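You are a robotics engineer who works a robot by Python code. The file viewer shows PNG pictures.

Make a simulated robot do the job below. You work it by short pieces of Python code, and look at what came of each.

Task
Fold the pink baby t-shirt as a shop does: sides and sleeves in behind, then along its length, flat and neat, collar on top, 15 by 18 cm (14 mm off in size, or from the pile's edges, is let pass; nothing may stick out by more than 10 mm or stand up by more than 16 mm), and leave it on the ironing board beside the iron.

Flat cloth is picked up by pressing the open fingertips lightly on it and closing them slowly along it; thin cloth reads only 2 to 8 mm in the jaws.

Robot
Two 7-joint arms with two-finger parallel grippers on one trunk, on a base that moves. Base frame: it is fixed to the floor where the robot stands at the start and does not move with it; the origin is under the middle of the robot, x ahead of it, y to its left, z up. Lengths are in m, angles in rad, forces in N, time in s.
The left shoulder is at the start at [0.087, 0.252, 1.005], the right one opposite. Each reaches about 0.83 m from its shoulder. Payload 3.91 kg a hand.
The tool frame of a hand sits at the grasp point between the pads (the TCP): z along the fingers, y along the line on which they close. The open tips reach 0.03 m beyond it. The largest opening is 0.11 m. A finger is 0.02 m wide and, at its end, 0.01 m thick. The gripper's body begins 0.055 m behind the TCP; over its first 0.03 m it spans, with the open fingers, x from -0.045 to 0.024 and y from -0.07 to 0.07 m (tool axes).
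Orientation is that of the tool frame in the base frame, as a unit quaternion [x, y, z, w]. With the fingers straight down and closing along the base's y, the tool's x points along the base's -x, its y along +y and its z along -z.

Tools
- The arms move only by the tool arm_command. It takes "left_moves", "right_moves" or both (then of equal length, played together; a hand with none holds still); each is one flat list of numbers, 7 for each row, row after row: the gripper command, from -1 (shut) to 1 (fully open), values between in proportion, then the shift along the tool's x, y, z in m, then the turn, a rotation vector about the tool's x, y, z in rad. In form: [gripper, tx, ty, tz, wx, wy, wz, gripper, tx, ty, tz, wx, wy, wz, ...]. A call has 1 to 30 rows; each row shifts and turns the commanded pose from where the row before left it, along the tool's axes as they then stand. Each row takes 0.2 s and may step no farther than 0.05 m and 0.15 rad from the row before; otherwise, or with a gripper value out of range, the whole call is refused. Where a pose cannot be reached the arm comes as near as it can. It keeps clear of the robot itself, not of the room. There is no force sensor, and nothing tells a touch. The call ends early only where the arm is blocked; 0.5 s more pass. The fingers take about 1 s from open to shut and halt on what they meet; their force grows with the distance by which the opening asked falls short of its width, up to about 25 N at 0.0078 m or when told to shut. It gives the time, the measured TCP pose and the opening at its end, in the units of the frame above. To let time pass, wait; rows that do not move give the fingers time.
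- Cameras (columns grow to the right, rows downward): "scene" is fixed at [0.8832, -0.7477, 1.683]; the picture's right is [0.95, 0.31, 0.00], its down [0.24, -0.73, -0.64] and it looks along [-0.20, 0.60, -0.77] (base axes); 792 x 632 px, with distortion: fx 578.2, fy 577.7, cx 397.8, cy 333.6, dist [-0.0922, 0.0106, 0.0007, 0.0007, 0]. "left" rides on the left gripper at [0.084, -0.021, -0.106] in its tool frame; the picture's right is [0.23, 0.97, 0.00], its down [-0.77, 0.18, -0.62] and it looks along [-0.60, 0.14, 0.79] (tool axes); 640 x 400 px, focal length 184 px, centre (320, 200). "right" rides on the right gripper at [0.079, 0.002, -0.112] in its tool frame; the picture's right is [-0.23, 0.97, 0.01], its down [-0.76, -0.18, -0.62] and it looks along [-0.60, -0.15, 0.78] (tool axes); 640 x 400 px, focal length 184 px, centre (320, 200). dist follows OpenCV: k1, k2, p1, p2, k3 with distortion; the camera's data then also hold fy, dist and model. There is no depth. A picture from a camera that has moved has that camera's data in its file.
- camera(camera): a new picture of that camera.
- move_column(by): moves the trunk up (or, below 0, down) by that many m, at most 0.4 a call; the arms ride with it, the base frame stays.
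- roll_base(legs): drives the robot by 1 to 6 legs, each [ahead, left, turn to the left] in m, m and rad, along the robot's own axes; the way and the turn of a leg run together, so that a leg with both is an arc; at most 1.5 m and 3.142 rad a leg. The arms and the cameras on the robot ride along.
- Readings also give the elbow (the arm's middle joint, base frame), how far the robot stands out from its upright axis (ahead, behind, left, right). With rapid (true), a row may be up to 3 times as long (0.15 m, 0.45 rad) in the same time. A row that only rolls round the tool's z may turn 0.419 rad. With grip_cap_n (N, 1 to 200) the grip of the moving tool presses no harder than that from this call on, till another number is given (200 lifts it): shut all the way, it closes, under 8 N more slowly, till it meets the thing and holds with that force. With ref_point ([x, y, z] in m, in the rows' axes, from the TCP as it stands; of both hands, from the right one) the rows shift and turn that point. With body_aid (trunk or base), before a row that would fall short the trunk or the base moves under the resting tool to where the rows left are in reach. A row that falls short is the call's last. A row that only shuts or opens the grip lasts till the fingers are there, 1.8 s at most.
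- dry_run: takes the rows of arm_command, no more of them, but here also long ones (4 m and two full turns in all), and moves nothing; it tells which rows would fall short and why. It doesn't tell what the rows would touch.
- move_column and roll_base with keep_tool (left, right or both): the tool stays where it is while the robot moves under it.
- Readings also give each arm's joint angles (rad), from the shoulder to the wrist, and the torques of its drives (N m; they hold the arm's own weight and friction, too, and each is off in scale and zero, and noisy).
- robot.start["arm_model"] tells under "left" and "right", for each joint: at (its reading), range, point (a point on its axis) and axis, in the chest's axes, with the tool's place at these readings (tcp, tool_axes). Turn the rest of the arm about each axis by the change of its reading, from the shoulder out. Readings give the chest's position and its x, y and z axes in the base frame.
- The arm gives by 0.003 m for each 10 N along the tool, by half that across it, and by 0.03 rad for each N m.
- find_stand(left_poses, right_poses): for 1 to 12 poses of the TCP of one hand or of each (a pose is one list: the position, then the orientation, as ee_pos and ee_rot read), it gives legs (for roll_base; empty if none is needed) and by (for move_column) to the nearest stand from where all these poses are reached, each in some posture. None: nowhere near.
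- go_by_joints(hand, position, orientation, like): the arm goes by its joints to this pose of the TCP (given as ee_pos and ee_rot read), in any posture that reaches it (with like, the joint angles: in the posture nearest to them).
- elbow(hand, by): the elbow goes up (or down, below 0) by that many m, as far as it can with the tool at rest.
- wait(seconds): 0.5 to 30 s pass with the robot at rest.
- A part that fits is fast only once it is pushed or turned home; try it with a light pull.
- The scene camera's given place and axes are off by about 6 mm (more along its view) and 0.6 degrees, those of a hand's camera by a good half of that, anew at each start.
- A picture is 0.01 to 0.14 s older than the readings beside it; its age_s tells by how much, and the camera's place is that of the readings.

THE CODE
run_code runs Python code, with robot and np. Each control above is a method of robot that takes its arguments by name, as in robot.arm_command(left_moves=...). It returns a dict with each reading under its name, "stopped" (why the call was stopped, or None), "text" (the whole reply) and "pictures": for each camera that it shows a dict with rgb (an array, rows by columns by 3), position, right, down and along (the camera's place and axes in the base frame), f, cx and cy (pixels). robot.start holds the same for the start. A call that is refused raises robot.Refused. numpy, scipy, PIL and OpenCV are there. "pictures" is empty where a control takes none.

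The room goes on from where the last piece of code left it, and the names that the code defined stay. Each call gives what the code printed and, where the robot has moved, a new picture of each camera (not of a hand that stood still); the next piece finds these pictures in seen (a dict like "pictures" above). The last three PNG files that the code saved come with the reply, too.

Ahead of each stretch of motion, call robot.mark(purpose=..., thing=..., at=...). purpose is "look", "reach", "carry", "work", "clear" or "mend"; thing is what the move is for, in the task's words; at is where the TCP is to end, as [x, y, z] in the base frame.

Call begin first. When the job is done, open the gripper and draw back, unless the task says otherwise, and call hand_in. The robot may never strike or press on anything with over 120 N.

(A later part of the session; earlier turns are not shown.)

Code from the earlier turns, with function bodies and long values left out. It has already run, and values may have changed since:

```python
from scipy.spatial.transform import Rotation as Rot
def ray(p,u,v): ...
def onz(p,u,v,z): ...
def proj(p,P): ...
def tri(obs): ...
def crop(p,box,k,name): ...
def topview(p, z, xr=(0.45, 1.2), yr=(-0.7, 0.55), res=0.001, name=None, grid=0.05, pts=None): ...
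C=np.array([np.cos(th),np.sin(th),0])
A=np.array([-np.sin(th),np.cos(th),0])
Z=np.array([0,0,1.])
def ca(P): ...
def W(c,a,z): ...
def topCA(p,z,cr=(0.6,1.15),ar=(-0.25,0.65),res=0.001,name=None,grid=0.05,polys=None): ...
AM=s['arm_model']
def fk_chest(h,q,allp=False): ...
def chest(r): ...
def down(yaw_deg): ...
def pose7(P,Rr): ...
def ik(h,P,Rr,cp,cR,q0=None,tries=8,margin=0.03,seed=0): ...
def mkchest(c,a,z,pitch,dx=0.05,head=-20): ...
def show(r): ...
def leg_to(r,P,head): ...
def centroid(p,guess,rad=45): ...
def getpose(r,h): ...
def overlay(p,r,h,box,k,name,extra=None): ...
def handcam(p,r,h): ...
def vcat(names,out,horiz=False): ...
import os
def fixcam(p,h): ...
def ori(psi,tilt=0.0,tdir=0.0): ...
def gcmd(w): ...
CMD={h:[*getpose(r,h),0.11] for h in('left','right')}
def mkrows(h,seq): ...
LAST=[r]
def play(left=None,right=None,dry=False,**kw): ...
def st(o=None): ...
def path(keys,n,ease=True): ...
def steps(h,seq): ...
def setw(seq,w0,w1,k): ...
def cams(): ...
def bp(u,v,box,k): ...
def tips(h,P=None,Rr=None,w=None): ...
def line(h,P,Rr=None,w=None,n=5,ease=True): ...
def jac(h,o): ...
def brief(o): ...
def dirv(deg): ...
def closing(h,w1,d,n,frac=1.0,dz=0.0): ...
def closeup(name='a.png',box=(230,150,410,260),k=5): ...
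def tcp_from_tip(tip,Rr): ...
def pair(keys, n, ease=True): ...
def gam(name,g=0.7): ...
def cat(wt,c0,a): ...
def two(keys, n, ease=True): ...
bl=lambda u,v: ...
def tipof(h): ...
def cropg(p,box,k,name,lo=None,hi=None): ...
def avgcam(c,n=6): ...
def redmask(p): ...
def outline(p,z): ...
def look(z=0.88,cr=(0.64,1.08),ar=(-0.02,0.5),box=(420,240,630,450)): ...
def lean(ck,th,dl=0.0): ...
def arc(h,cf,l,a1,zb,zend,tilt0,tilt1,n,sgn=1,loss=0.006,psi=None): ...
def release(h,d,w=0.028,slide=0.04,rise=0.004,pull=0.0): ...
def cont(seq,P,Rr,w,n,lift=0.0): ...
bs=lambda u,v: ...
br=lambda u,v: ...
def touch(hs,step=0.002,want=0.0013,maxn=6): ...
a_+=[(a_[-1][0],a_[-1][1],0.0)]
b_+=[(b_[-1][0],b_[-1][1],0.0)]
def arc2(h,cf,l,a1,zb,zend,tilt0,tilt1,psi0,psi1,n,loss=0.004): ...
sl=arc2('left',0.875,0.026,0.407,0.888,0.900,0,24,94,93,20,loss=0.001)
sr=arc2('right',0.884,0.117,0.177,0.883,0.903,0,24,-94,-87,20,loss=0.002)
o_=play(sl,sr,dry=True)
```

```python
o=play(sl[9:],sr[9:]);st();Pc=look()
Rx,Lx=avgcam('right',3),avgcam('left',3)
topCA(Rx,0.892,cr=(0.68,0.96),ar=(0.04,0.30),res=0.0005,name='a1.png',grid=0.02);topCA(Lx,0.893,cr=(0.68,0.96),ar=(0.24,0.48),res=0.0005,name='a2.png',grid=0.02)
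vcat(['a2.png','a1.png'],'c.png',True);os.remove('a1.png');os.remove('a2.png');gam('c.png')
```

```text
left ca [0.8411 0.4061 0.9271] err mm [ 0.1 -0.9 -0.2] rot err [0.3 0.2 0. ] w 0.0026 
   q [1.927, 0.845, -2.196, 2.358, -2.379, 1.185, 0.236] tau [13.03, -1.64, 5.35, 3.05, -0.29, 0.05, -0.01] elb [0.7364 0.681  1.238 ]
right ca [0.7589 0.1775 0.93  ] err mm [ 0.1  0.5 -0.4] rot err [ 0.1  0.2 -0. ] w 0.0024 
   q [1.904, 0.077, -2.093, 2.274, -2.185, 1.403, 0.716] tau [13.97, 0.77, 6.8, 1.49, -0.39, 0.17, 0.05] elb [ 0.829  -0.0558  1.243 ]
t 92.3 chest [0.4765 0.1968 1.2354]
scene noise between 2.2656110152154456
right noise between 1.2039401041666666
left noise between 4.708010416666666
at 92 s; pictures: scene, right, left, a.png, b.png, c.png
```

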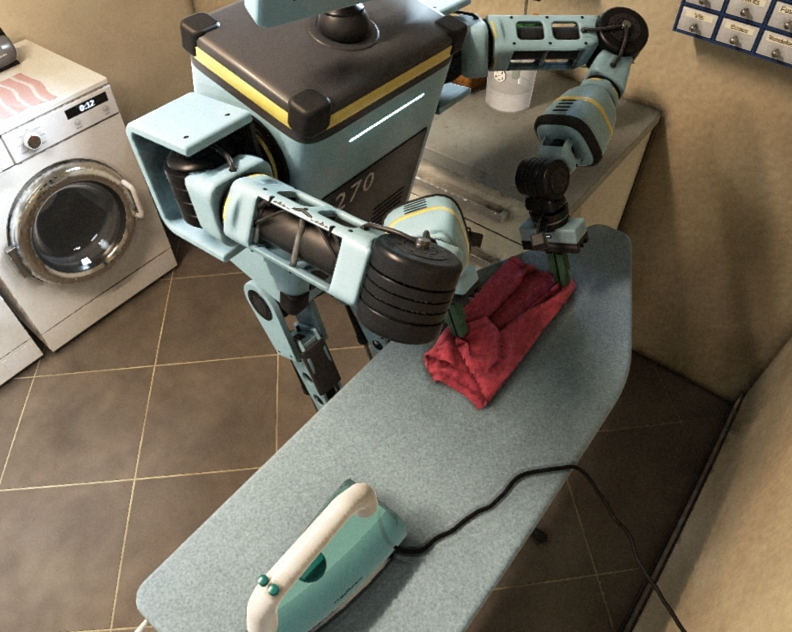

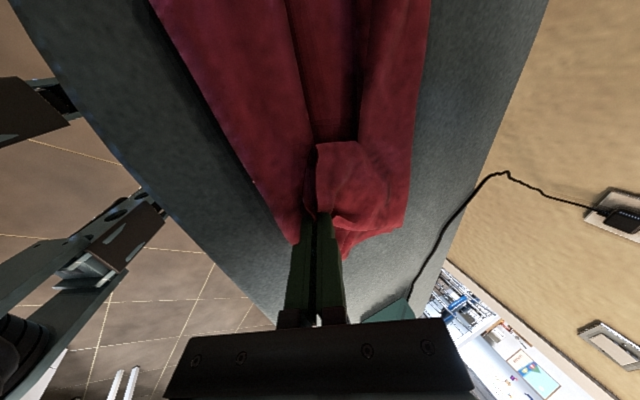

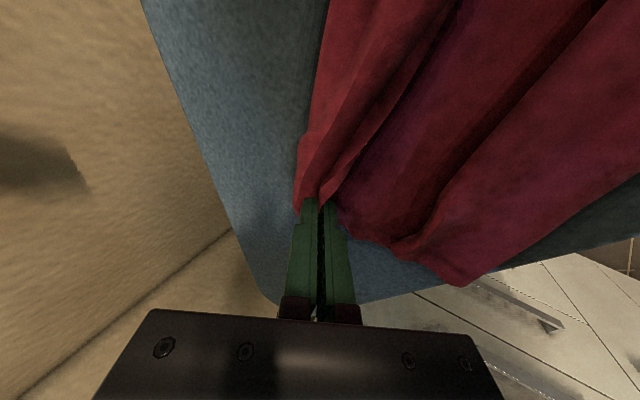

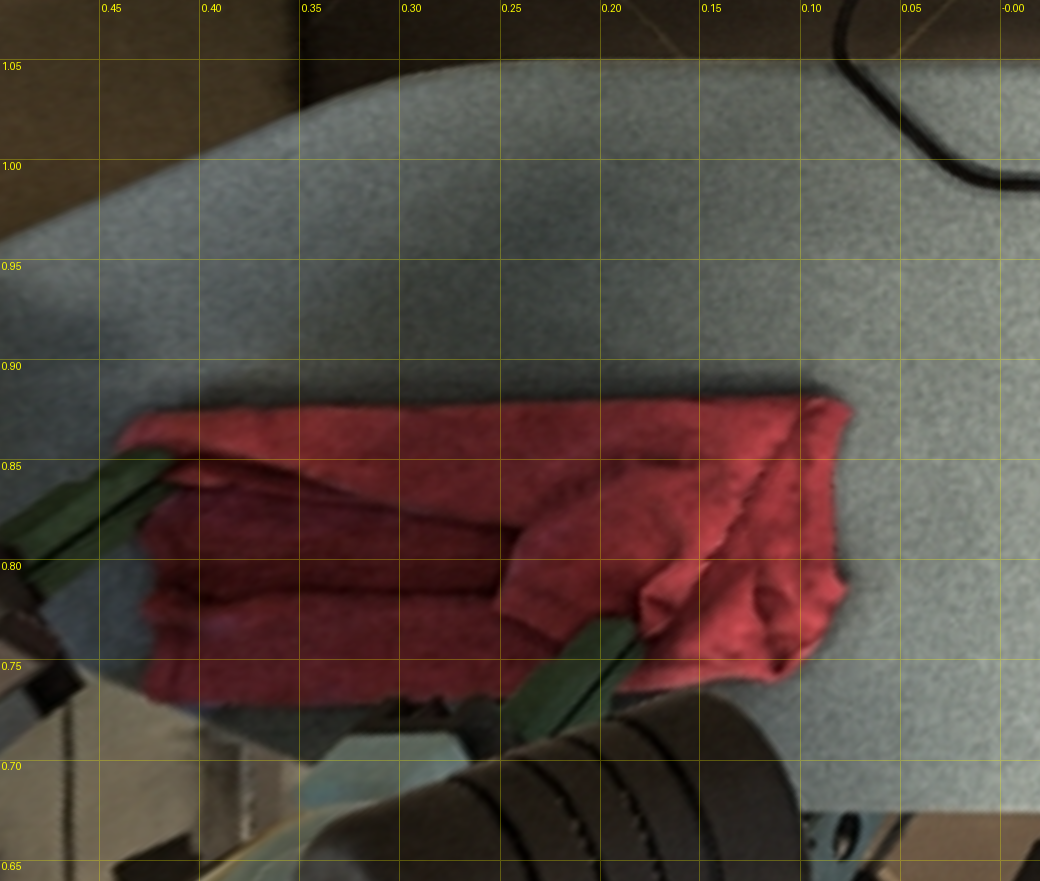

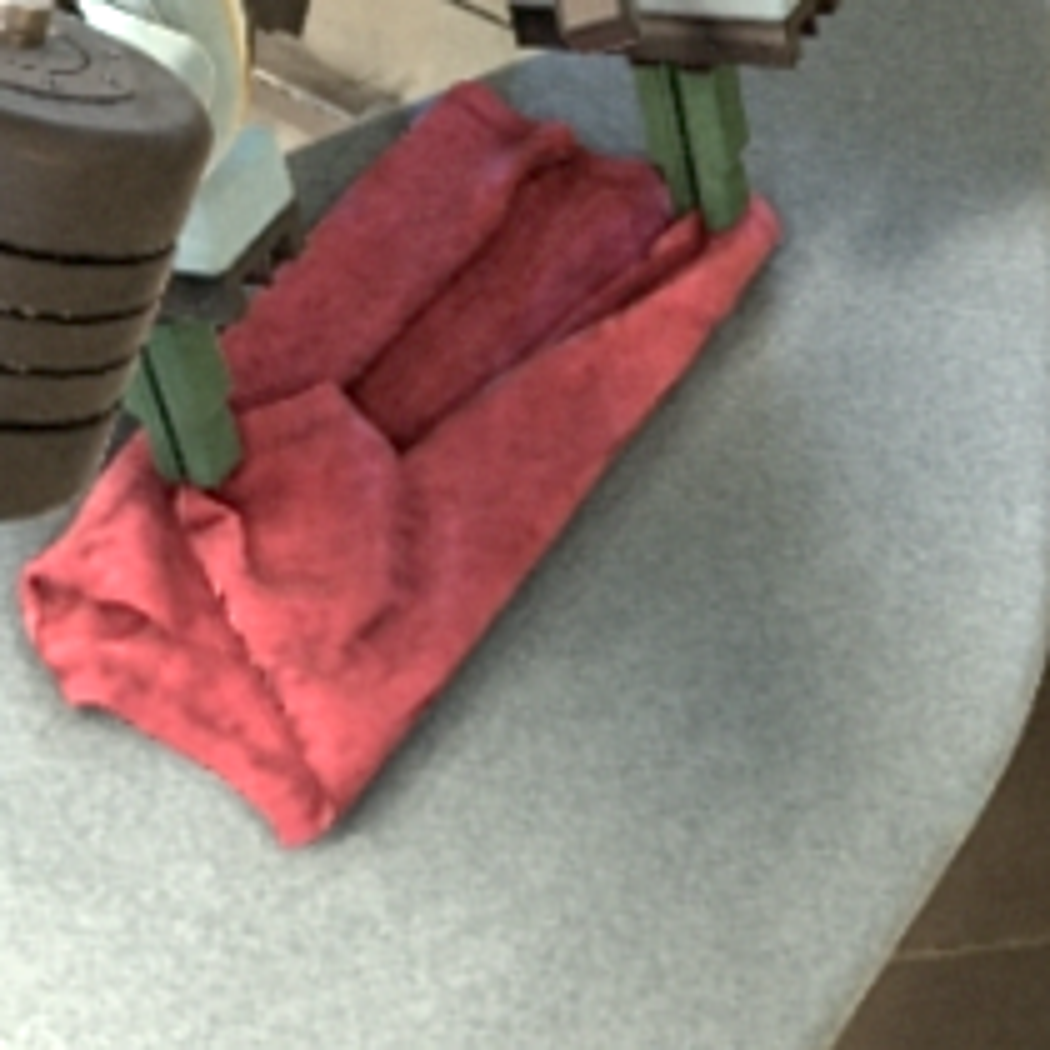

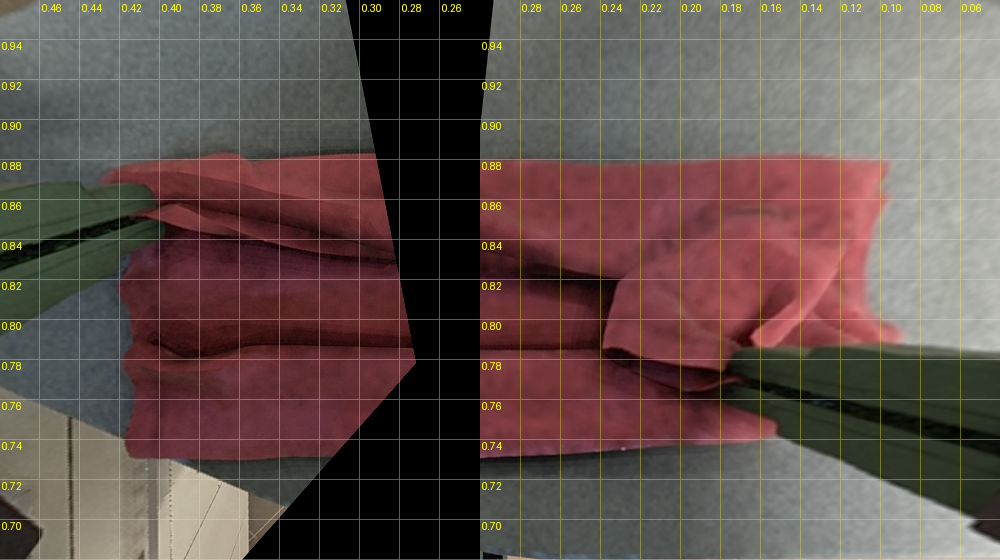

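```python
def release2(h,d,w=0.014,slide=0.03,rise=0.0,tilt_end=None,psi=None):
    P,Rr,_=CMD[h];y=Rr.apply([0,1,0]);y=y*np.sign(y[2])
    out=[]
    for ww in(0.008,w): out.append((P+y*(ww-0.003)/2,Rr,ww))
    out.append(out[-1])
    P1_=out[-1][0]
    for u in(0.15,0.38,0.66,1.0): out.append((P1_+d*slide*u+Z*rise*u,Rr,w))
    return out
sl=release2('left',-C,slide=0.026,rise=-0.001);sr=release2('right',-C,slide=0.028,rise=-0.002)
sl=cont(sl,W(0.85,0.42,0.975),ori(90),0.014,7,0.015);sr=cont(sr,W(0.80,0.11,0.99),ori(-90),0.014,7,0.03)
print(steps('left',sl),steps('right',sr))
o_=play(sl,sr,dry=True)
if 'every row' in o_['text']:
    robot.mark(purpose='clear',thing='pink baby t-shirt (let the second flap go)',at=list(sr[-1][0]))
    o=play(sl,sr);st();Pc=look();Rx,Lx=avgcam('right',3),avgcam('left',3)
    cropg(Lx,(220,0,560,200),3,'a1.png');cropg(Rx,(200,0,540,200),3,'a2.png');vcat(['a1.png','a2.png'],'c.png');os.remove('a1.png');os.remove('a2.png')
```

```text
(np.float64(0.0144), np.float64(0.074)) (np.float64(0.0263), np.float64(0.074))
every row is in reach
left ca [0.8499 0.4197 0.9752] err mm [-0.1 -0.3  0.2] rot err [ 0.  -0.3 -0.1] w 0.0136 
   q [2.032, 0.871, -2.033, 2.143, -1.627, 1.244, -0.319] tau [13.87, -1.99, 6.02, 1.95, -0.02, -0.06, 0.11] elb [0.7294 0.6857 1.2648]
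right ca [0.7995 0.1105 0.9906] err mm [-0.5  0.5  0.6] rot err [ 0.1 -0.1 -0.1] w 0.0134 
   q [2.011, 0.475, -1.93, 2.182, -1.59, 1.251, 0.106] tau [14.65, -0.42, 6.75, 0.14, -0.03, 0.0, 0.09] elb [ 0.801  -0.183   1.2771]
t 95.5 chest [0.4768 0.197  1.2349]
scene noise between 2.2620662053019647
right noise between 4.903904947916667
left noise between 9.04570703125
at 95 s; pictures: scene, right, left, a.png, b.png, c.png
```

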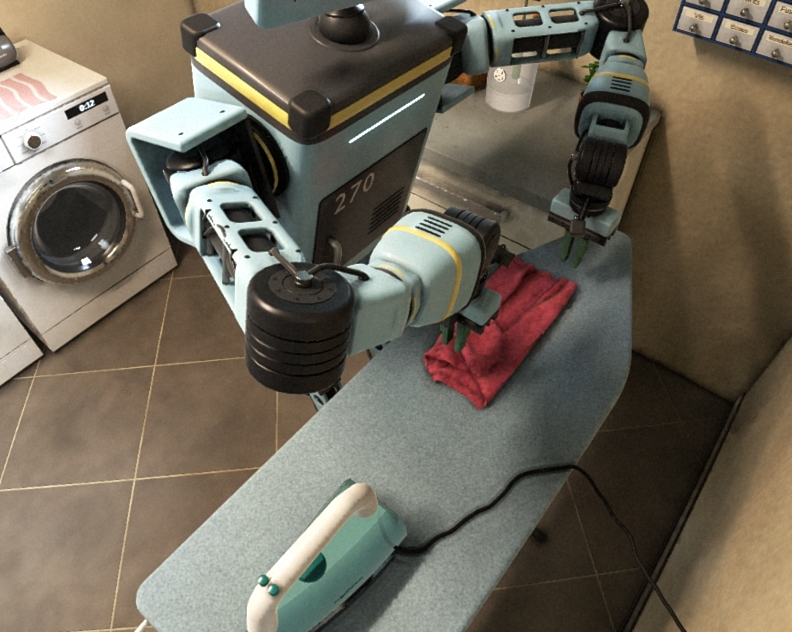

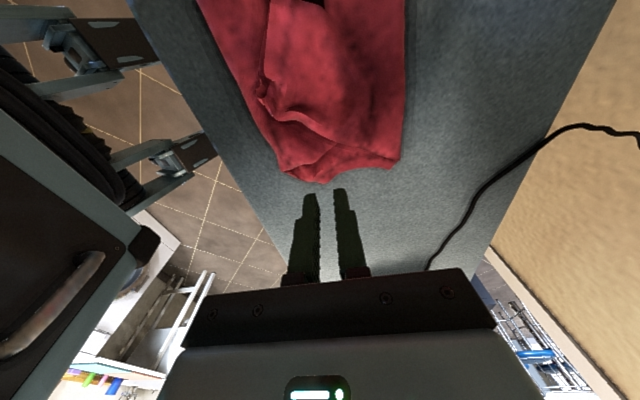

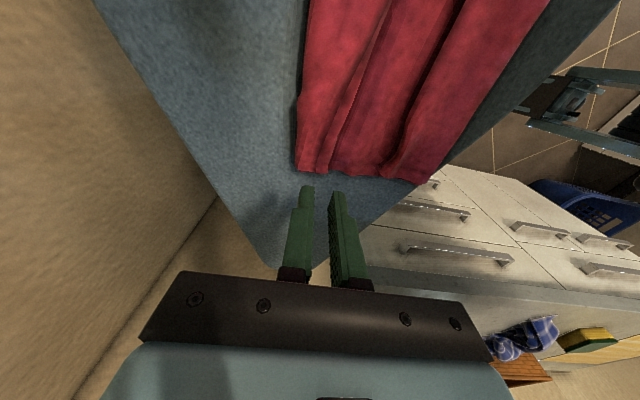

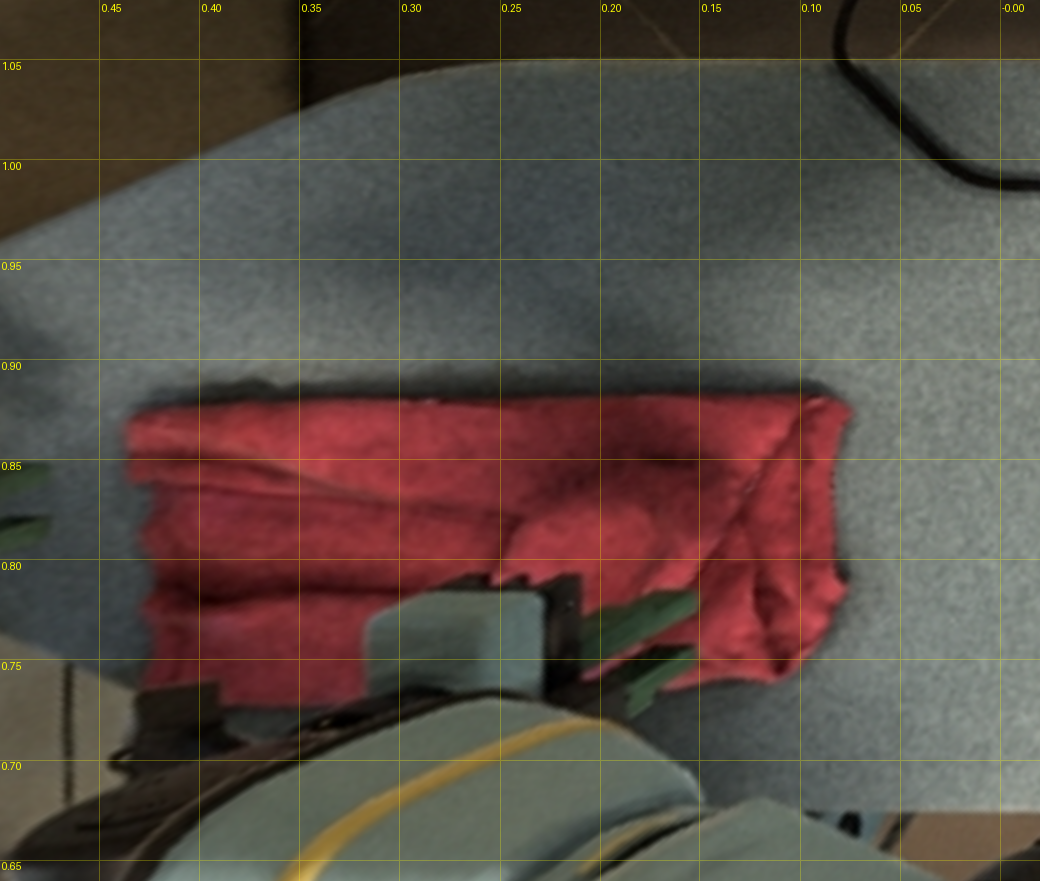

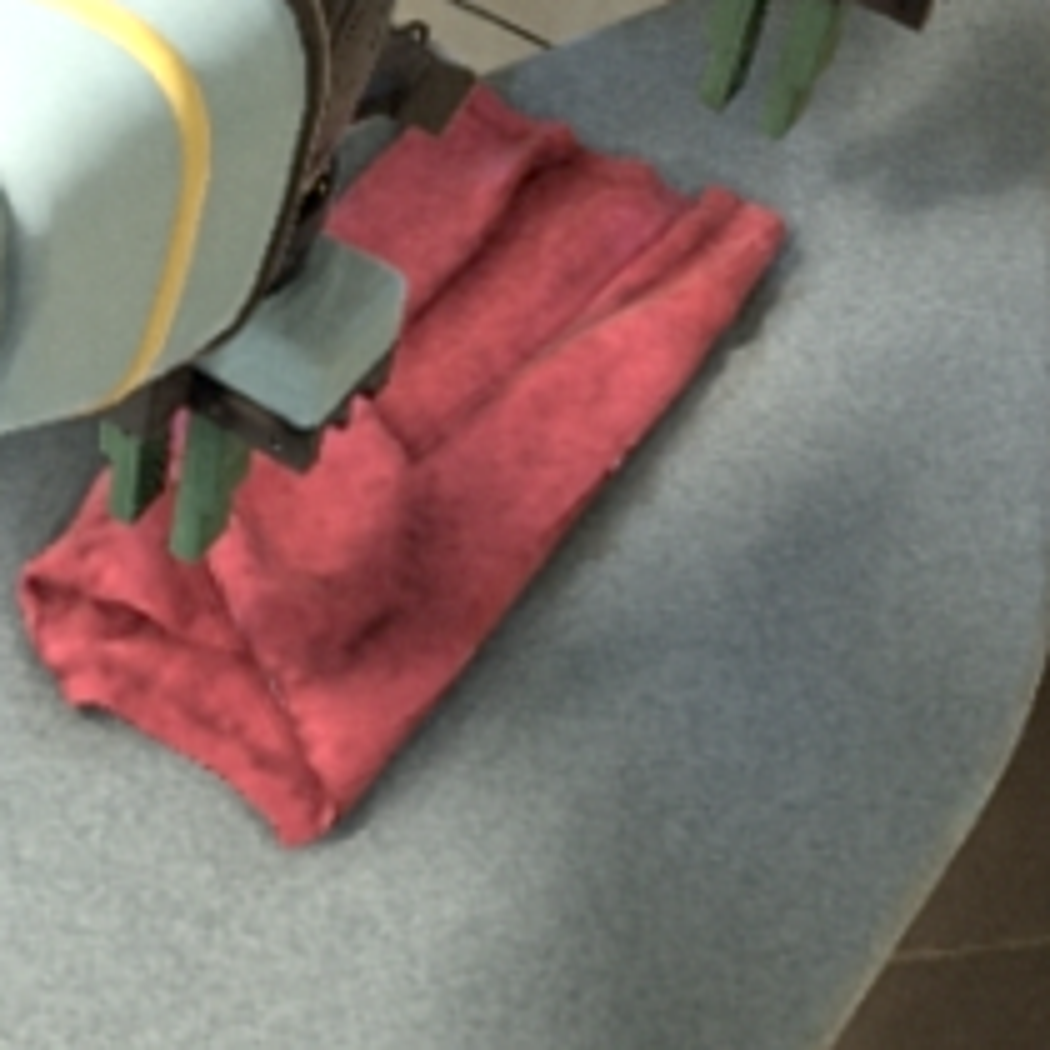

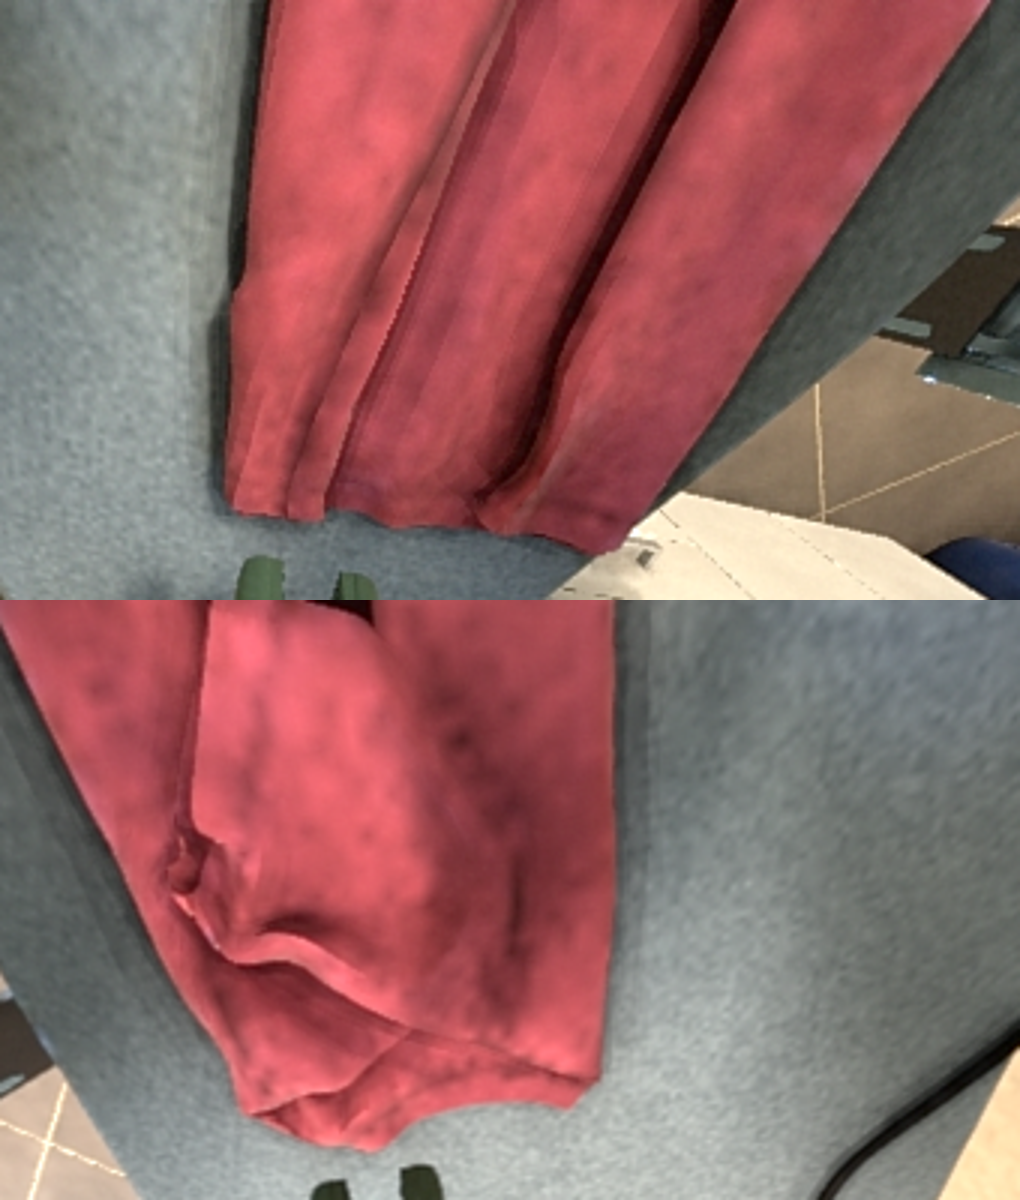

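```python
Sx=avgcam('scene',6);Rx,Lx=avgcam('right',6),avgcam('left',6)
STRIP={'scene':Sx,'right':Rx,'left':Lx}
bs=lambda u,v:(Sx,*bp(u,v,(420,240),5));br=lambda u,v:(Rx,*bp(u,v-600,(200,0),3));bl=lambda u,v:(Lx,*bp(u,v,(220,0),3))
for nm,ob in dict(collarL=[bs(283,847),br(572,1107)],collarR=[bs(72,703),br(372,1150)],cornerR=[bs(22,578),br(247,1113)],cornerL=[bs(335,822),br(600,1080)],cross=[bs(248,650),br(410,1030)],pitL=[bs(410,462),br(372,625)]).items():
    X,e=tri(ob);print(nm,ca(X),np.round(e,4))
from scipy.ndimage import gaussian_filter as gf
def sweep(p1,p2,cr,ar,zs,res=0.001,win=7,hp=4,sm=1.0):
    sc=[]
    for z in zs:
        ims=[]
        for p in(p1,p2):
            im=topCA(p,z,cr=cr,ar=ar,res=res).astype(float)[...,0];im=np.log(im+8)
            im=gf(im,sm)-gf(im,hp);ims.append(im)
        a,b=ims;sc.append(gf(a*b,win)/np.sqrt(gf(a*a,win)*gf(b*b,win)+1e-12))
    sc=np.array(sc);return zs[sc.argmax(0)],sc.max(0)
zs=np.arange(0.865,0.93,0.001)
H,Q=sweep(Sx,Rx,(0.70,0.96),(0.03,0.26),zs)
np.set_printoptions(linewidth=200)
print('a:',np.round(0.26-np.arange(10,230,15)*0.001,3))
for i in range(10,260,15):print(round(0.96-i*.001,3),' '.join('%4d%s'%(round((H[i,j]-0.875)*1000),'*' if Q[i,j]>0.55 else ' ') for j in range(10,230,15)))
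```

```text
scene noise between 2.265180150662746
right noise between 1.28008203125
left noise between 7.459455729166667
collarL [0.8751 0.0761 0.8773] [0.002 0.002]
collarR [0.7884 0.077  0.8808] [0.0019 0.0019]
cornerR [0.7429 0.1082 0.882 ] [0.0007 0.0007]
cornerL [0.8845 0.0903 0.8842] [0.0014 0.0014]
cross [0.8191 0.1293 0.8841] [0.003 0.003]
pitL [0.8243 0.2332 0.8885] [0.0017 0.0017]
a: [0.25  0.235 0.22  0.205 0.19  0.175 0.16  0.145 0.13  0.115 0.1   0.085 0.07  0.055 0.04 ]
0.95    9    -6    -6    -4    -8    16    54    13    26    14    41    26    -6    12    45 
0.935   -1     5    50    51    52    55    10    19    19     5     2    42    49    48    39 
0.92    0     6     6    50     7    41    21    22    38    38    34    42    53    47    -7 
0.905   38    47    11    12    14    15    16    14*   13*   12     9    39    38    28    11 
0.89  -10    12    14    15*   16*   17*   17*   16*   14*   13*   10*    6    -8    -9     0 
0.875   55   -10    15    16*   16*   17*   17*   17*   16*   13*   11*    5     4    30    31 
0.86   13    11    12    13    11*   26    21*   23*   19*   14*   34     1*    1*   40    24 
0.845   21    22    23    22    33    18    21*   21    20    40    18*    1*    0    18    17 
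0.83   25    26    55    13    15    15*   20    20    -5    26     1*    1*   48    48    38 
0.815    5*    4    -2    15    12    14*   19*   16*   14    10    36     2*   20    36    18 
0.8   16     7    21    -2    11    51    16*   14*   14*   12    14     8    32    32    40 
0.785   16    55    19    21    24    49    31    11*   17    17*   15*    8    55    -1    18 
0.77   14   -10    35    21    39     2    35    11    21    14*   13     6*   23    53    31 
0.755    9    -2    21     7    10     7*   -6    11    21*   13    19     5*    9    50    -9 
0.74   47     1    23    33    46    -5*    0*    2*   12*   13*   18     4    -2    47    -9 
0.725   35   -10     5    22   -10   -10*   -4*   -2*   -2    15    42    -2*   -2*   -2*   -2*
0.71   52   -10    14     1    16   -10    -4*   -3*   -3*   -3*   -3*   -3*   -2*   -2*   -2*
at 95 s; pictures: none, as the robot has not moved
```

```python
def oax(h,tau,lam):
    """closing along the board; tau>0: fingers point toward the hem (+a); lam: fingers lean inward"""
    R0=ori(180 if h=='left' else 0);sg=-1 if h=='left' else 1
    Rl_=Rot.from_rotvec(-A*np.radians(lam*sg))
    return Rot.from_rotvec(C*np.radians(tau))*Rl_*R0
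for h in('left','right'):print(h,ca(oax(h,20,15).apply([0,0,1])),ca(oax(h,0,15).apply([1,0,0])))
KEY=[(0.092,0.885,8),(0.03,1.02,10),(-0.07,1.07,10),(-0.01,1.03,0),(0.08,0.985,-22),(0.14,0.90,-36),(0.19,0.91,-36)]
cp0,cR0=chest(LAST[0]);bx,by,bh=LAST[0]['robot x, y, heading']
Rb=Rot.from_euler('z',bh).as_matrix();cp_b=Rb.T@(cp0-[bx,by,0]);cR_b=Rb.T@cR0
def chest_at(c,a,hd):
    Rz=Rot.from_euler('z',hd-20,degrees=True).as_matrix();return W(c,a,0)+Rz@cp_b,Rz@cR_b
def segd(p,q,r_,s_):
    t=np.linspace(0,1,12)[:,None];return np.linalg.norm((p+(q-p)*t)[:,None]-(r_+(s_-r_)*t)[None],axis=-1).min()
def evalstand(c,a,hd,lam=15,verbose=False):
    cp_,cR_=chest_at(c,a,hd);q0={'left':[2.0,0.4,-2.0,1.6,-1.6,1.2,1.3],'right':[1.9,0.5,-1.95,2.2,-1.7,1.3,-1.3]}
    worst=0;mm=9;dmin=9;front=9
    for (aa,zz,tau) in KEY:
        pp={}
        for h,cc in(('left',0.868),('right',0.778)):
            Rr=oax(h,tau,lam);e,q=ik(h,tcp_from_tip(W(cc,aa,zz),Rr),Rr,cp_,cR_,q0=q0[h],tries=1,margin=0.0);q0[h]=q
            lo,hi=np.array(AM[h]['range']).T;m=np.minimum(q-lo,hi-q).min();worst=max(worst,e);mm=min(mm,m)
            pp[h]=fk_chest(h,q,True)[2]
            if verbose:print(h,(aa,zz,tau),round(e,3),q.round(2),'wrist(chest)',pp[h][5].round(2))
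        dmin=min(dmin,segd(pp['left'][3],pp['left'][5],pp['right'][3],pp['right'][5]));front=min(front,pp['right'][5][0])
    return round(worst,3),round(mm,2),round(dmin,3),round(front,3)
for c in(0.42,0.46):
    for a in(0.04,0.10,0.16):
        for hd in(0,-15,-30):print(c,a,hd,evalstand(c,a,hd))
```

```text
left [-0.2588  0.3304 -0.9077] [ 0.9659 -0.     -0.2588]
right [ 0.2588  0.3304 -0.9077] [-0.9659  0.     -0.2588]
0.42 0.04 0 (np.float64(0.475), np.float64(0.0), np.float64(0.155), np.float64(0.272))
0.42 0.04 -15 (np.float64(1.01), np.float64(0.0), np.float64(0.187), np.float64(0.246))
0.42 0.04 -30 (np.float64(1.436), np.float64(0.0), np.float64(0.202), np.float64(0.18))
0.42 0.1 0 (np.float64(0.329), np.float64(0.0), np.float64(0.152), np.float64(0.272))
0.42 0.1 -15 (np.float64(0.576), np.float64(0.0), np.float64(0.186), np.float64(0.261))
0.42 0.1 -30 (np.float64(1.022), np.float64(0.0), np.float64(0.2), np.float64(0.193))
0.42 0.16 0 (np.float64(0.71), np.float64(0.0), np.float64(0.16), np.float64(0.273))
0.42 0.16 -15 (np.float64(0.168), np.float64(0.0), np.float64(0.174), np.float64(0.274))
0.42 0.16 -30 (np.float64(0.615), np.float64(0.0), np.float64(0.198), np.float64(0.218))
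0.46 0.04 0 (np.float64(0.499), np.float64(0.0), np.float64(0.167), np.float64(0.234))
0.46 0.04 -15 (np.float64(0.988), np.float64(0.0), np.float64(0.195), np.float64(0.218))
0.46 0.04 -30 (np.float64(1.363), np.float64(0.0), np.float64(0.204), np.float64(0.154))
0.46 0.1 0 (np.float64(0.188), np.float64(0.0), np.float64(0.166), np.float64(0.243))
0.46 0.1 -15 (np.float64(0.573), np.float64(0.0), np.float64(0.196), np.float64(0.232))
0.46 0.1 -30 (np.float64(0.954), np.float64(0.0), np.float64(0.204), np.float64(0.169))
0.46 0.16 0 (np.float64(0.589), np.float64(0.0), np.float64(0.172), np.float64(0.249))
0.46 0.16 -15 (np.float64(0.179), np.float64(0.0), np.float64(0.186), np.float64(0.239))
0.46 0.16 -30 (np.float64(0.578), np.float64(0.0), np.float64(0.203), np.float64(0.194))
at 95 s; pictures: none, as the robot has not moved
```

```python
print(evalstand(0.468,0.196,0,verbose=True))
print(evalstand(0.47,0.13,-6,verbose=True))
```

```text
left (0.092, 0.885, 8) 0.0 [ 1.63 -0.24 -1.76  0.99 -1.44  1.56  1.26] wrist(chest) [ 0.47 -0.13 -0.02]
right (0.092, 0.885, 8) 0.0 [ 1.53  0.67 -1.81  2.4  -2.34  1.39 -1.3 ] wrist(chest) [ 0.27 -0.13 -0.07]
left (0.03, 1.02, 10) 0.127 [ 1.83 -0.4  -1.57  0.84 -1.37  1.77  1.29] wrist(chest) [ 0.43 -0.19  0.11]
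right (0.03, 1.02, 10) 0.186 [ 1.91  0.95 -1.65  2.51 -1.75  1.37 -1.54] wrist(chest) [ 0.26 -0.2   0.07]
left (-0.07, 1.07, 10) 0.812 [ 1.96 -0.4  -1.57  0.93 -1.25  1.55  1.38] wrist(chest) [ 0.39 -0.2   0.15]
right (-0.07, 1.07, 10) 0.14 [ 1.82  1.37 -1.34  2.51 -1.51  1.45 -1.98] wrist(chest) [ 0.24 -0.31  0.11]
left (-0.01, 1.03, 0) 0.146 [ 1.86 -0.4  -1.57  0.84 -1.3   1.61  1.26] wrist(chest) [ 0.42 -0.19  0.12]
right (-0.01, 1.03, 0) 0.187 [ 2.05  0.95 -1.74  2.51 -1.68  1.48 -1.58] wrist(chest) [ 0.26 -0.2   0.08]
left (0.08, 0.985, -22) 0.0 [ 1.73  0.1  -1.59  1.45 -1.3   1.23  1.23] wrist(chest) [ 0.45 -0.04  0.06]
right (0.08, 0.985, -22) 0.0 [ 2.17  0.2  -2.02  2.31 -1.63  1.53 -1.15] wrist(chest) [ 0.25 -0.04  0.01]
left (0.14, 0.9, -36) 0.0 [ 1.4   0.37 -1.48  1.59 -1.43  1.07  0.97] wrist(chest) [ 0.47  0.07 -0.05]
right (0.14, 0.9, -36) 0.0 [ 1.88 -0.16 -2.11  1.9  -1.66  1.7  -1.16] wrist(chest) [ 0.28  0.07 -0.1 ]
left (0.19, 0.91, -36) 0.0 [ 1.41  0.51 -1.46  1.68 -1.39  1.09  0.92] wrist(chest) [ 0.47  0.12 -0.04]
right (0.19, 0.91, -36) 0.0 [ 1.86 -0.27 -2.05  1.74 -1.61  1.75 -1.21] wrist(chest) [ 0.27  0.12 -0.09]
(np.float64(0.812), np.float64(0.0), np.float64(0.162), np.float64(0.243))
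left (0.092, 0.885, 8) 0.0 [ 1.71  0.11 -1.83  1.41 -1.4   1.46  1.4 ] wrist(chest) [ 0.47 -0.02 -0.02]
right (0.092, 0.885, 8) 0.0 [ 1.65  0.32 -1.89  2.22 -2.24  1.34 -1.2 ] wrist(chest) [ 0.28 -0.04 -0.07]
left (0.03, 1.02, 10) 0.0 [ 1.99 -0.08 -1.81  1.24 -1.1   1.6   1.4 ] wrist(chest) [ 0.45 -0.09  0.11]
right (0.03, 1.02, 10) 0.0 [ 1.96  0.59 -1.7   2.45 -1.84  1.33 -1.32] wrist(chest) [ 0.25 -0.11  0.06]
left (-0.07, 1.07, 10) 0.106 [ 1.94 -0.4  -1.57  0.76 -1.26  1.82  1.32] wrist(chest) [ 0.44 -0.17  0.16]
right (-0.07, 1.07, 10) 0.005 [ 1.98  0.99 -1.53  2.51 -1.61  1.4  -1.68] wrist(chest) [ 0.25 -0.21  0.11]
left (-0.01, 1.03, 0) 0.0 [ 1.96 -0.08 -1.73  1.23 -1.13  1.51  1.38] wrist(chest) [ 0.44 -0.09  0.12]
right (-0.01, 1.03, 0) 0.0 [ 2.08  0.59 -1.76  2.45 -1.73  1.42 -1.38] wrist(chest) [ 0.25 -0.11  0.07]
left (0.08, 0.985, -22) 0.0 [ 1.71  0.44 -1.57  1.74 -1.34  1.22  1.3 ] wrist(chest) [0.44 0.08 0.06]
right (0.08, 0.985, -22) 0.0 [ 2.13 -0.06 -1.93  2.07 -1.58  1.55 -1.22] wrist(chest) [0.24 0.06 0.01]
left (0.14, 0.9, -36) 0.0 [ 1.33  0.69 -1.4   1.8  -1.44  1.07  0.96] wrist(chest) [ 0.46  0.18 -0.05]
right (0.14, 0.9, -36) 0.0 [ 1.77 -0.37 -2.02  1.61 -1.71  1.82 -1.32] wrist(chest) [ 0.26  0.16 -0.1 ]
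left (0.19, 0.91, -36) 0.0 [ 1.32  0.83 -1.38  1.86 -1.37  1.09  0.87] wrist(chest) [ 0.45  0.23 -0.04]
right (0.19, 0.91, -36) 0.113 [ 1.57 -0.4  -1.84  1.48 -1.91  2.01 -1.42] wrist(chest) [ 0.25  0.2  -0.09]
(np.float64(0.113), np.float64(0.0), np.float64(0.181), np.float64(0.243))
at 95 s; pictures: none, as the robot has not moved
```

```python
KEY=[(0.092,0.885,8),(0.05,1.02,5),(0.0,1.07,0),(-0.025,1.03,-4),(0.03,1.025,-12),(0.11,0.975,-22),(0.165,0.905,-28),(0.195,0.91,-22)]
for c in(0.45,0.47):
    for a in(0.10,0.12,0.14):
        for hd in(0,-5):print(c,a,hd,evalstand(c,a,hd))
print(evalstand(0.46,0.12,0,verbose=True))
```

```text
0.45 0.1 0 (np.float64(0.0), np.float64(0.06), np.float64(0.17), np.float64(0.242))
0.45 0.1 -5 (np.float64(0.001), np.float64(0.0), np.float64(0.175), np.float64(0.25))
0.45 0.12 0 (np.float64(0.0), np.float64(0.06), np.float64(0.173), np.float64(0.242))
0.45 0.12 -5 (np.float64(0.0), np.float64(0.04), np.float64(0.179), np.float64(0.251))
0.45 0.14 0 (np.float64(0.0), np.float64(0.03), np.float64(0.176), np.float64(0.242))
0.45 0.14 -5 (np.float64(0.0), np.float64(0.09), np.float64(0.182), np.float64(0.253))
0.47 0.1 0 (np.float64(0.0), np.float64(0.03), np.float64(0.175), np.float64(0.223))
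0.47 0.1 -5 (np.float64(0.001), np.float64(0.0), np.float64(0.181), np.float64(0.23))
0.47 0.12 0 (np.float64(0.011), np.float64(0.0), np.float64(0.179), np.float64(0.223))
0.47 0.12 -5 (np.float64(0.0), np.float64(0.03), np.float64(0.183), np.float64(0.232))
0.47 0.14 0 (np.float64(0.075), np.float64(0.0), np.float64(0.179), np.float64(0.224))
0.47 0.14 -5 (np.float64(0.0), np.float64(0.04), np.float64(0.186), np.float64(0.234))
left (0.092, 0.885, 8) 0.0 [ 1.7  -0.01 -1.82  1.27 -1.41  1.5   1.28] wrist(chest) [ 0.48 -0.06 -0.02]
right (0.092, 0.885, 8) 0.0 [ 1.65  0.38 -1.89  2.25 -2.25  1.35 -1.13] wrist(chest) [ 0.28 -0.06 -0.07]
left (0.05, 1.02, 5) 0.0 [ 1.98 -0.08 -1.78  1.25 -1.12  1.57  1.29] wrist(chest) [ 0.44 -0.09  0.11]
right (0.05, 1.02, 5) 0.0 [ 2.04  0.49 -1.76  2.41 -1.79  1.38 -1.18] wrist(chest) [ 0.25 -0.09  0.06]
left (0.0, 1.07, 0) 0.0 [ 2.04 -0.18 -1.72  1.11 -1.05  1.58  1.26] wrist(chest) [ 0.43 -0.12  0.16]
right (0.0, 1.07, 0) 0.0 [ 2.18  0.63 -1.7   2.45 -1.58  1.46 -1.32] wrist(chest) [ 0.23 -0.12  0.11]
left (-0.025, 1.03, -4) 0.0 [ 1.93 -0.21 -1.69  1.08 -1.15  1.51  1.25] wrist(chest) [ 0.44 -0.13  0.12]
right (-0.025, 1.03, -4) 0.0 [ 2.12  0.65 -1.81  2.49 -1.71  1.48 -1.32] wrist(chest) [ 0.24 -0.13  0.07]
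left (0.03, 1.025, -12) 0.0 [ 1.9   0.07 -1.66  1.4  -1.17  1.37  1.26] wrist(chest) [ 0.44 -0.05  0.11]
right (0.03, 1.025, -12) 0.0 [ 2.2   0.31 -1.88  2.32 -1.6   1.48 -1.2 ] wrist(chest) [ 0.24 -0.05  0.06]
left (0.11, 0.975, -22) 0.0 [ 1.71  0.4  -1.59  1.66 -1.3   1.25  1.14] wrist(chest) [0.46 0.07 0.05]
right (0.11, 0.975, -22) 0.0 [ 2.09 -0.09 -1.94  1.98 -1.56  1.57 -1.18] wrist(chest) [0.26 0.07 0.  ]
left (0.165, 0.905, -28) 0.0 [ 1.48  0.57 -1.52  1.69 -1.39  1.18  0.94] wrist(chest) [ 0.48  0.15 -0.02]
right (0.165, 0.905, -28) 0.0 [ 1.81 -0.3  -1.98  1.64 -1.69  1.72 -1.25] wrist(chest) [ 0.28  0.14 -0.07]
left (0.195, 0.91, -22) 0.0 [ 1.55  0.61 -1.57  1.72 -1.39  1.24  0.98] wrist(chest) [ 0.47  0.16 -0.01]
right (0.195, 0.91, -22) 0.0 [ 1.8  -0.3  -1.92  1.62 -1.73  1.67 -1.24] wrist(chest) [ 0.28  0.15 -0.06]
(np.float64(0.0), np.float64(0.03), np.float64(0.176), np.float64(0.233))
at 95 s; pictures: none, as the robot has not moved
```

```python
robot.mark(purpose='reach',thing='pink baby t-shirt (collar ends)',at=list(W(0.778,0.095,0.915)))
lg=leg_to(LAST[0],W(0.448,0.125,0),np.radians(-22));print(lg)
o=robot.roll_base(legs=[lg]);LAST[0]=o;print(o['stopped'],o['robot x, y, heading'],ca(list(o['robot x, y, heading'][:2])+[0]))
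for h in('left','right'):CMD[h][0],CMD[h][1]=getpose(o,h)
st()
Pc=look();Rx2,Lx2=avgcam('right',6),avgcam('left',6)
def yawof(Rr):
    x=-Rr.apply([1,0,0]);return np.degrees(np.arctan2(x@A,x@C))
print([yawof(CMD[h][1]) for h in('left','right')])
```

```text
[-0.01883420125418124, -0.07167530540918436, -0.0349724354387525]
None [0.4625, -0.0377, -0.39] [0.4475 0.1228 0.    ]
left ca [0.8355 0.3313 0.976 ] err mm [0. 0. 0.] rot err [0. 0. 0.] w 0.0136 
   q [2.032, 0.871, -2.035, 2.145, -1.628, 1.244, -0.318] tau [14.65, -1.62, 5.92, 0.93, -0.01, 0.06, 0.11] elb [0.7262 0.6039 1.2652]
right ca [0.7744 0.024  0.99  ] err mm [0. 0. 0.] rot err [0. 0. 0.] w 0.0134 
   q [2.011, 0.475, -1.93, 2.182, -1.593, 1.25, 0.11] tau [15.01, -0.2, 7.46, 0.27, -0.03, -0.2, 0.09] elb [ 0.7664 -0.267   1.277 ]
t 96.6 chest [0.4549 0.1209 1.2351]
scene noise between 2.26182047265908
right noise between 5.78102734375
left noise between 2.09491796875
[np.float64(87.98504828332686), np.float64(-92.01544238135891)]
at 97 s; pictures: scene, right, left, a.png, b.png
```

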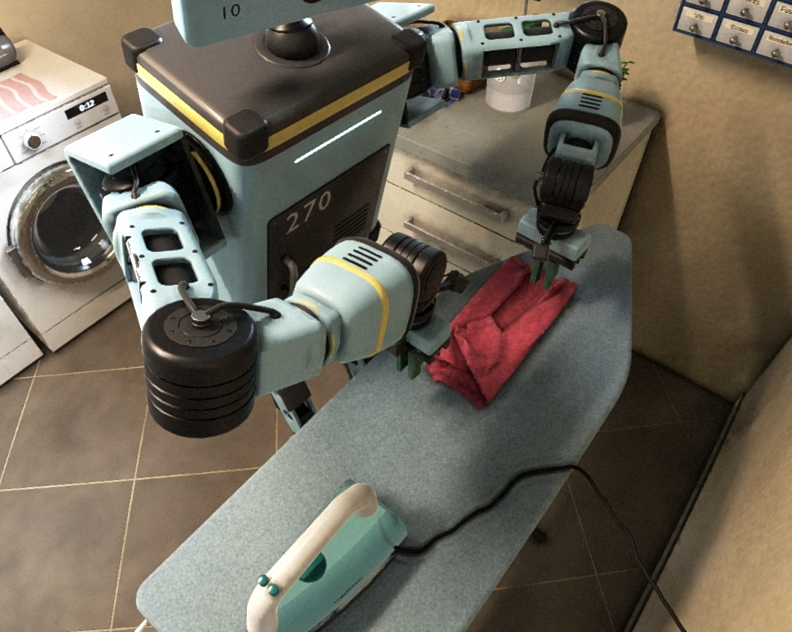

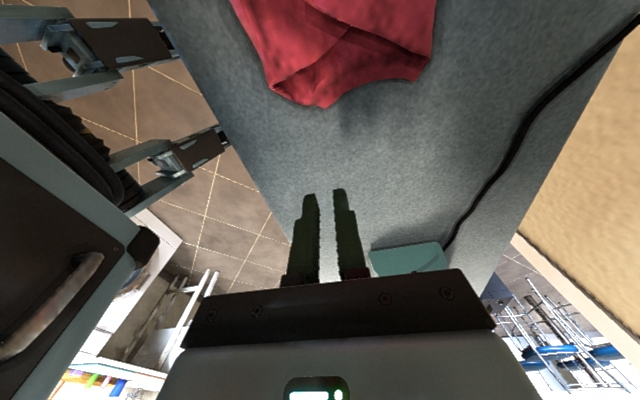

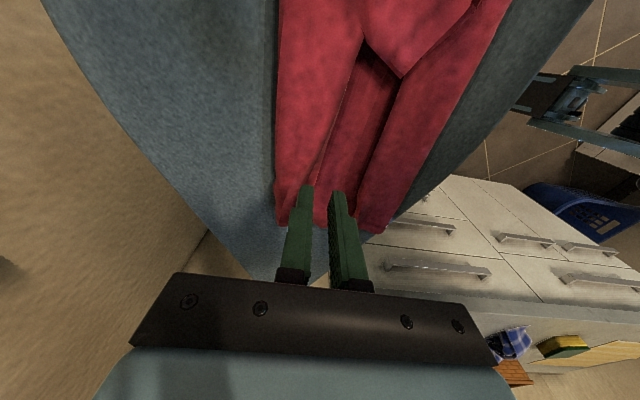

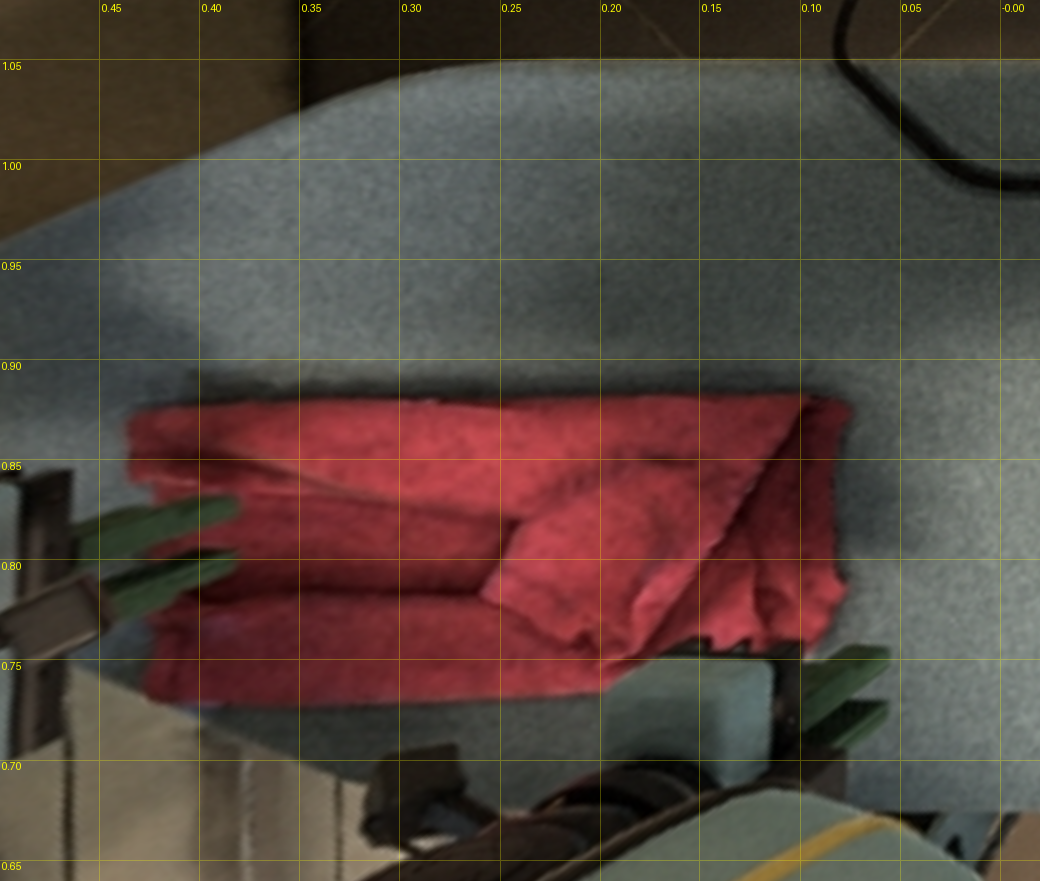

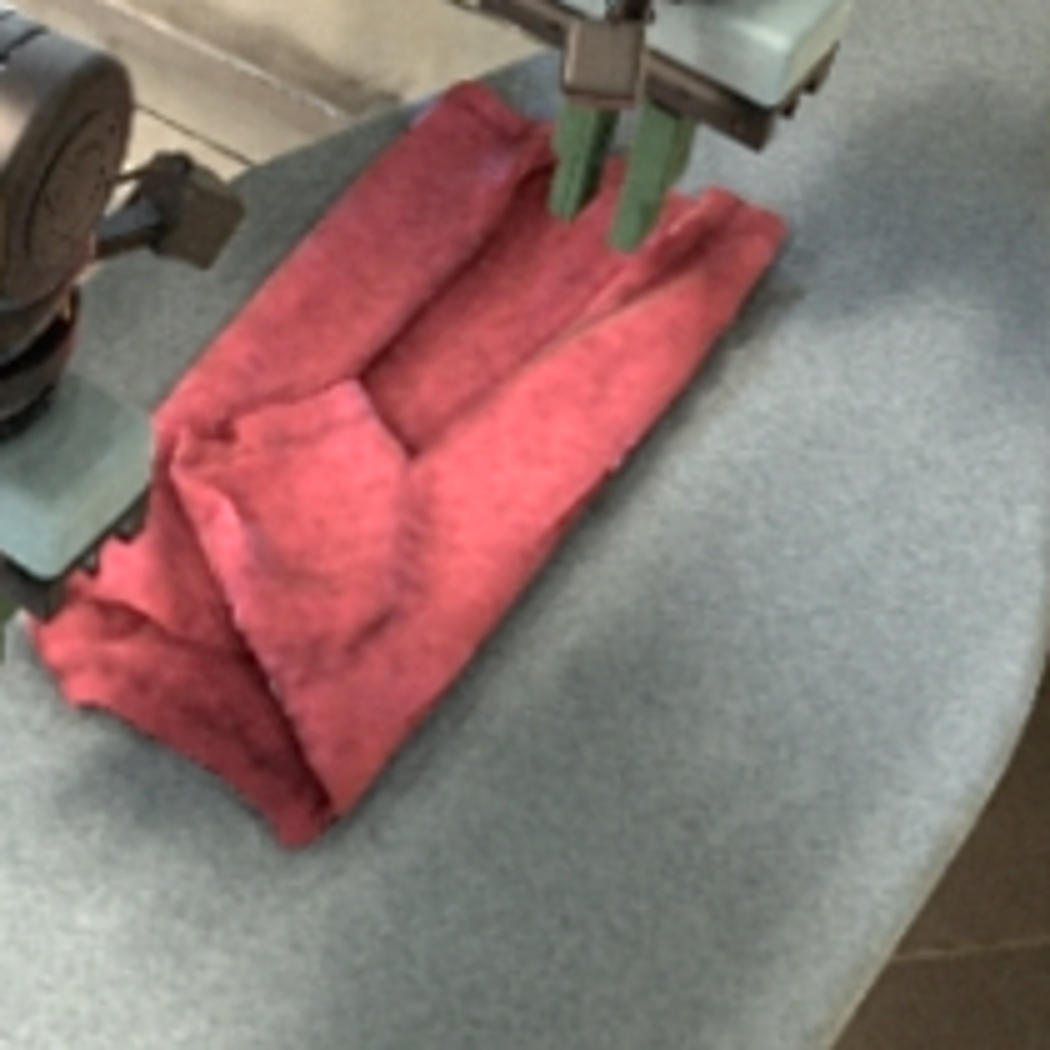

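```python
def tp(h,c,a,z,tau,lam,w):
    Rr=oax(h,tau,lam);return (tcp_from_tip(W(c,a,z),Rr),Rr,w)
LAM=15
for LAM in(10,13,16):
    dl=[tp('left',0.868,0.088,0.92,8,LAM,0.034)]+[tp('left',0.868,aa,zz,tau,LAM,0.0) for aa,zz,tau in KEY]
    dr=[tp('right',0.778,0.094,0.92,6,LAM,0.034)]+[tp('right',0.778,aa,zz,tau,LAM,0.0) for aa,zz,tau in KEY]
    print(LAM);o_=play(dl,dr,dry=True)
```

```text
10
every row is in reach
13
every row is in reach
16
every row is in reach
at 97 s; pictures: scene
```

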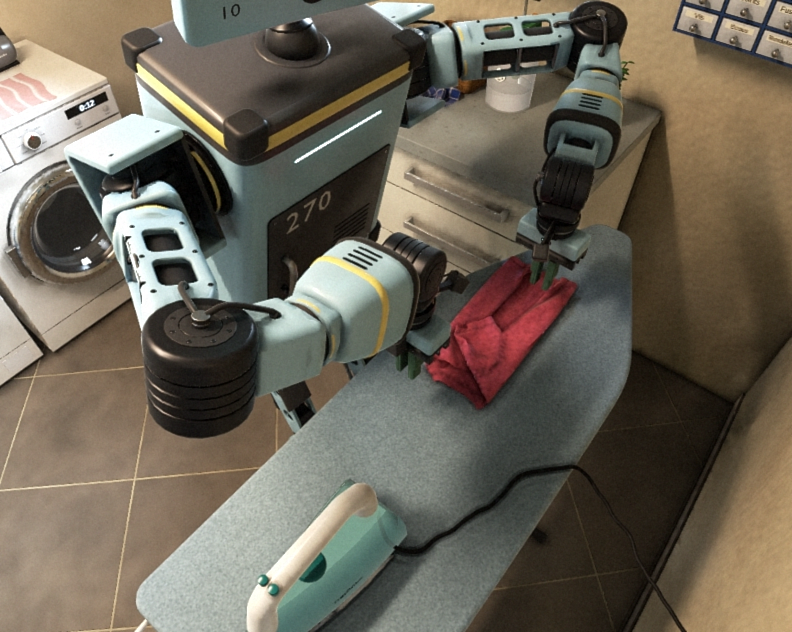

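```python
for lam,cl in((0,0.83),(0,0.868),(5,0.868),(8,0.868)):
    dl=[tp('left',cl,0.088,0.92,8,lam,0.034)]+[tp('left',cl,aa,zz,tau,lam,0.0) for aa,zz,tau in KEY]
    dr=[tp('right',0.778,0.094,0.92,6,lam,0.034)]+[tp('right',0.778,aa,zz,tau,lam,0.0) for aa,zz,tau in KEY]
    print(lam,cl);o_=play(dl,dr,dry=True)
```

```text
0 0.83
left hand would fall short: row 1 (row 1: the arm would meet the other arm; short by 0.054 m and 0.349 rad; another posture of the arm reaches the last pose; with body_aid the robot looks for a place from which the rows are in reach)
right hand would fall short: row 1 (row 1: the arm would meet the other arm; short by 0.014 m and 0.279 rad; another posture of the arm reaches the last pose; with body_aid the robot looks for a place from which the rows are in reach)
0 0.868
every row is in reach
5 0.868
every row is in reach
8 0.868
every row is in reach
at 97 s; pictures: scene
```

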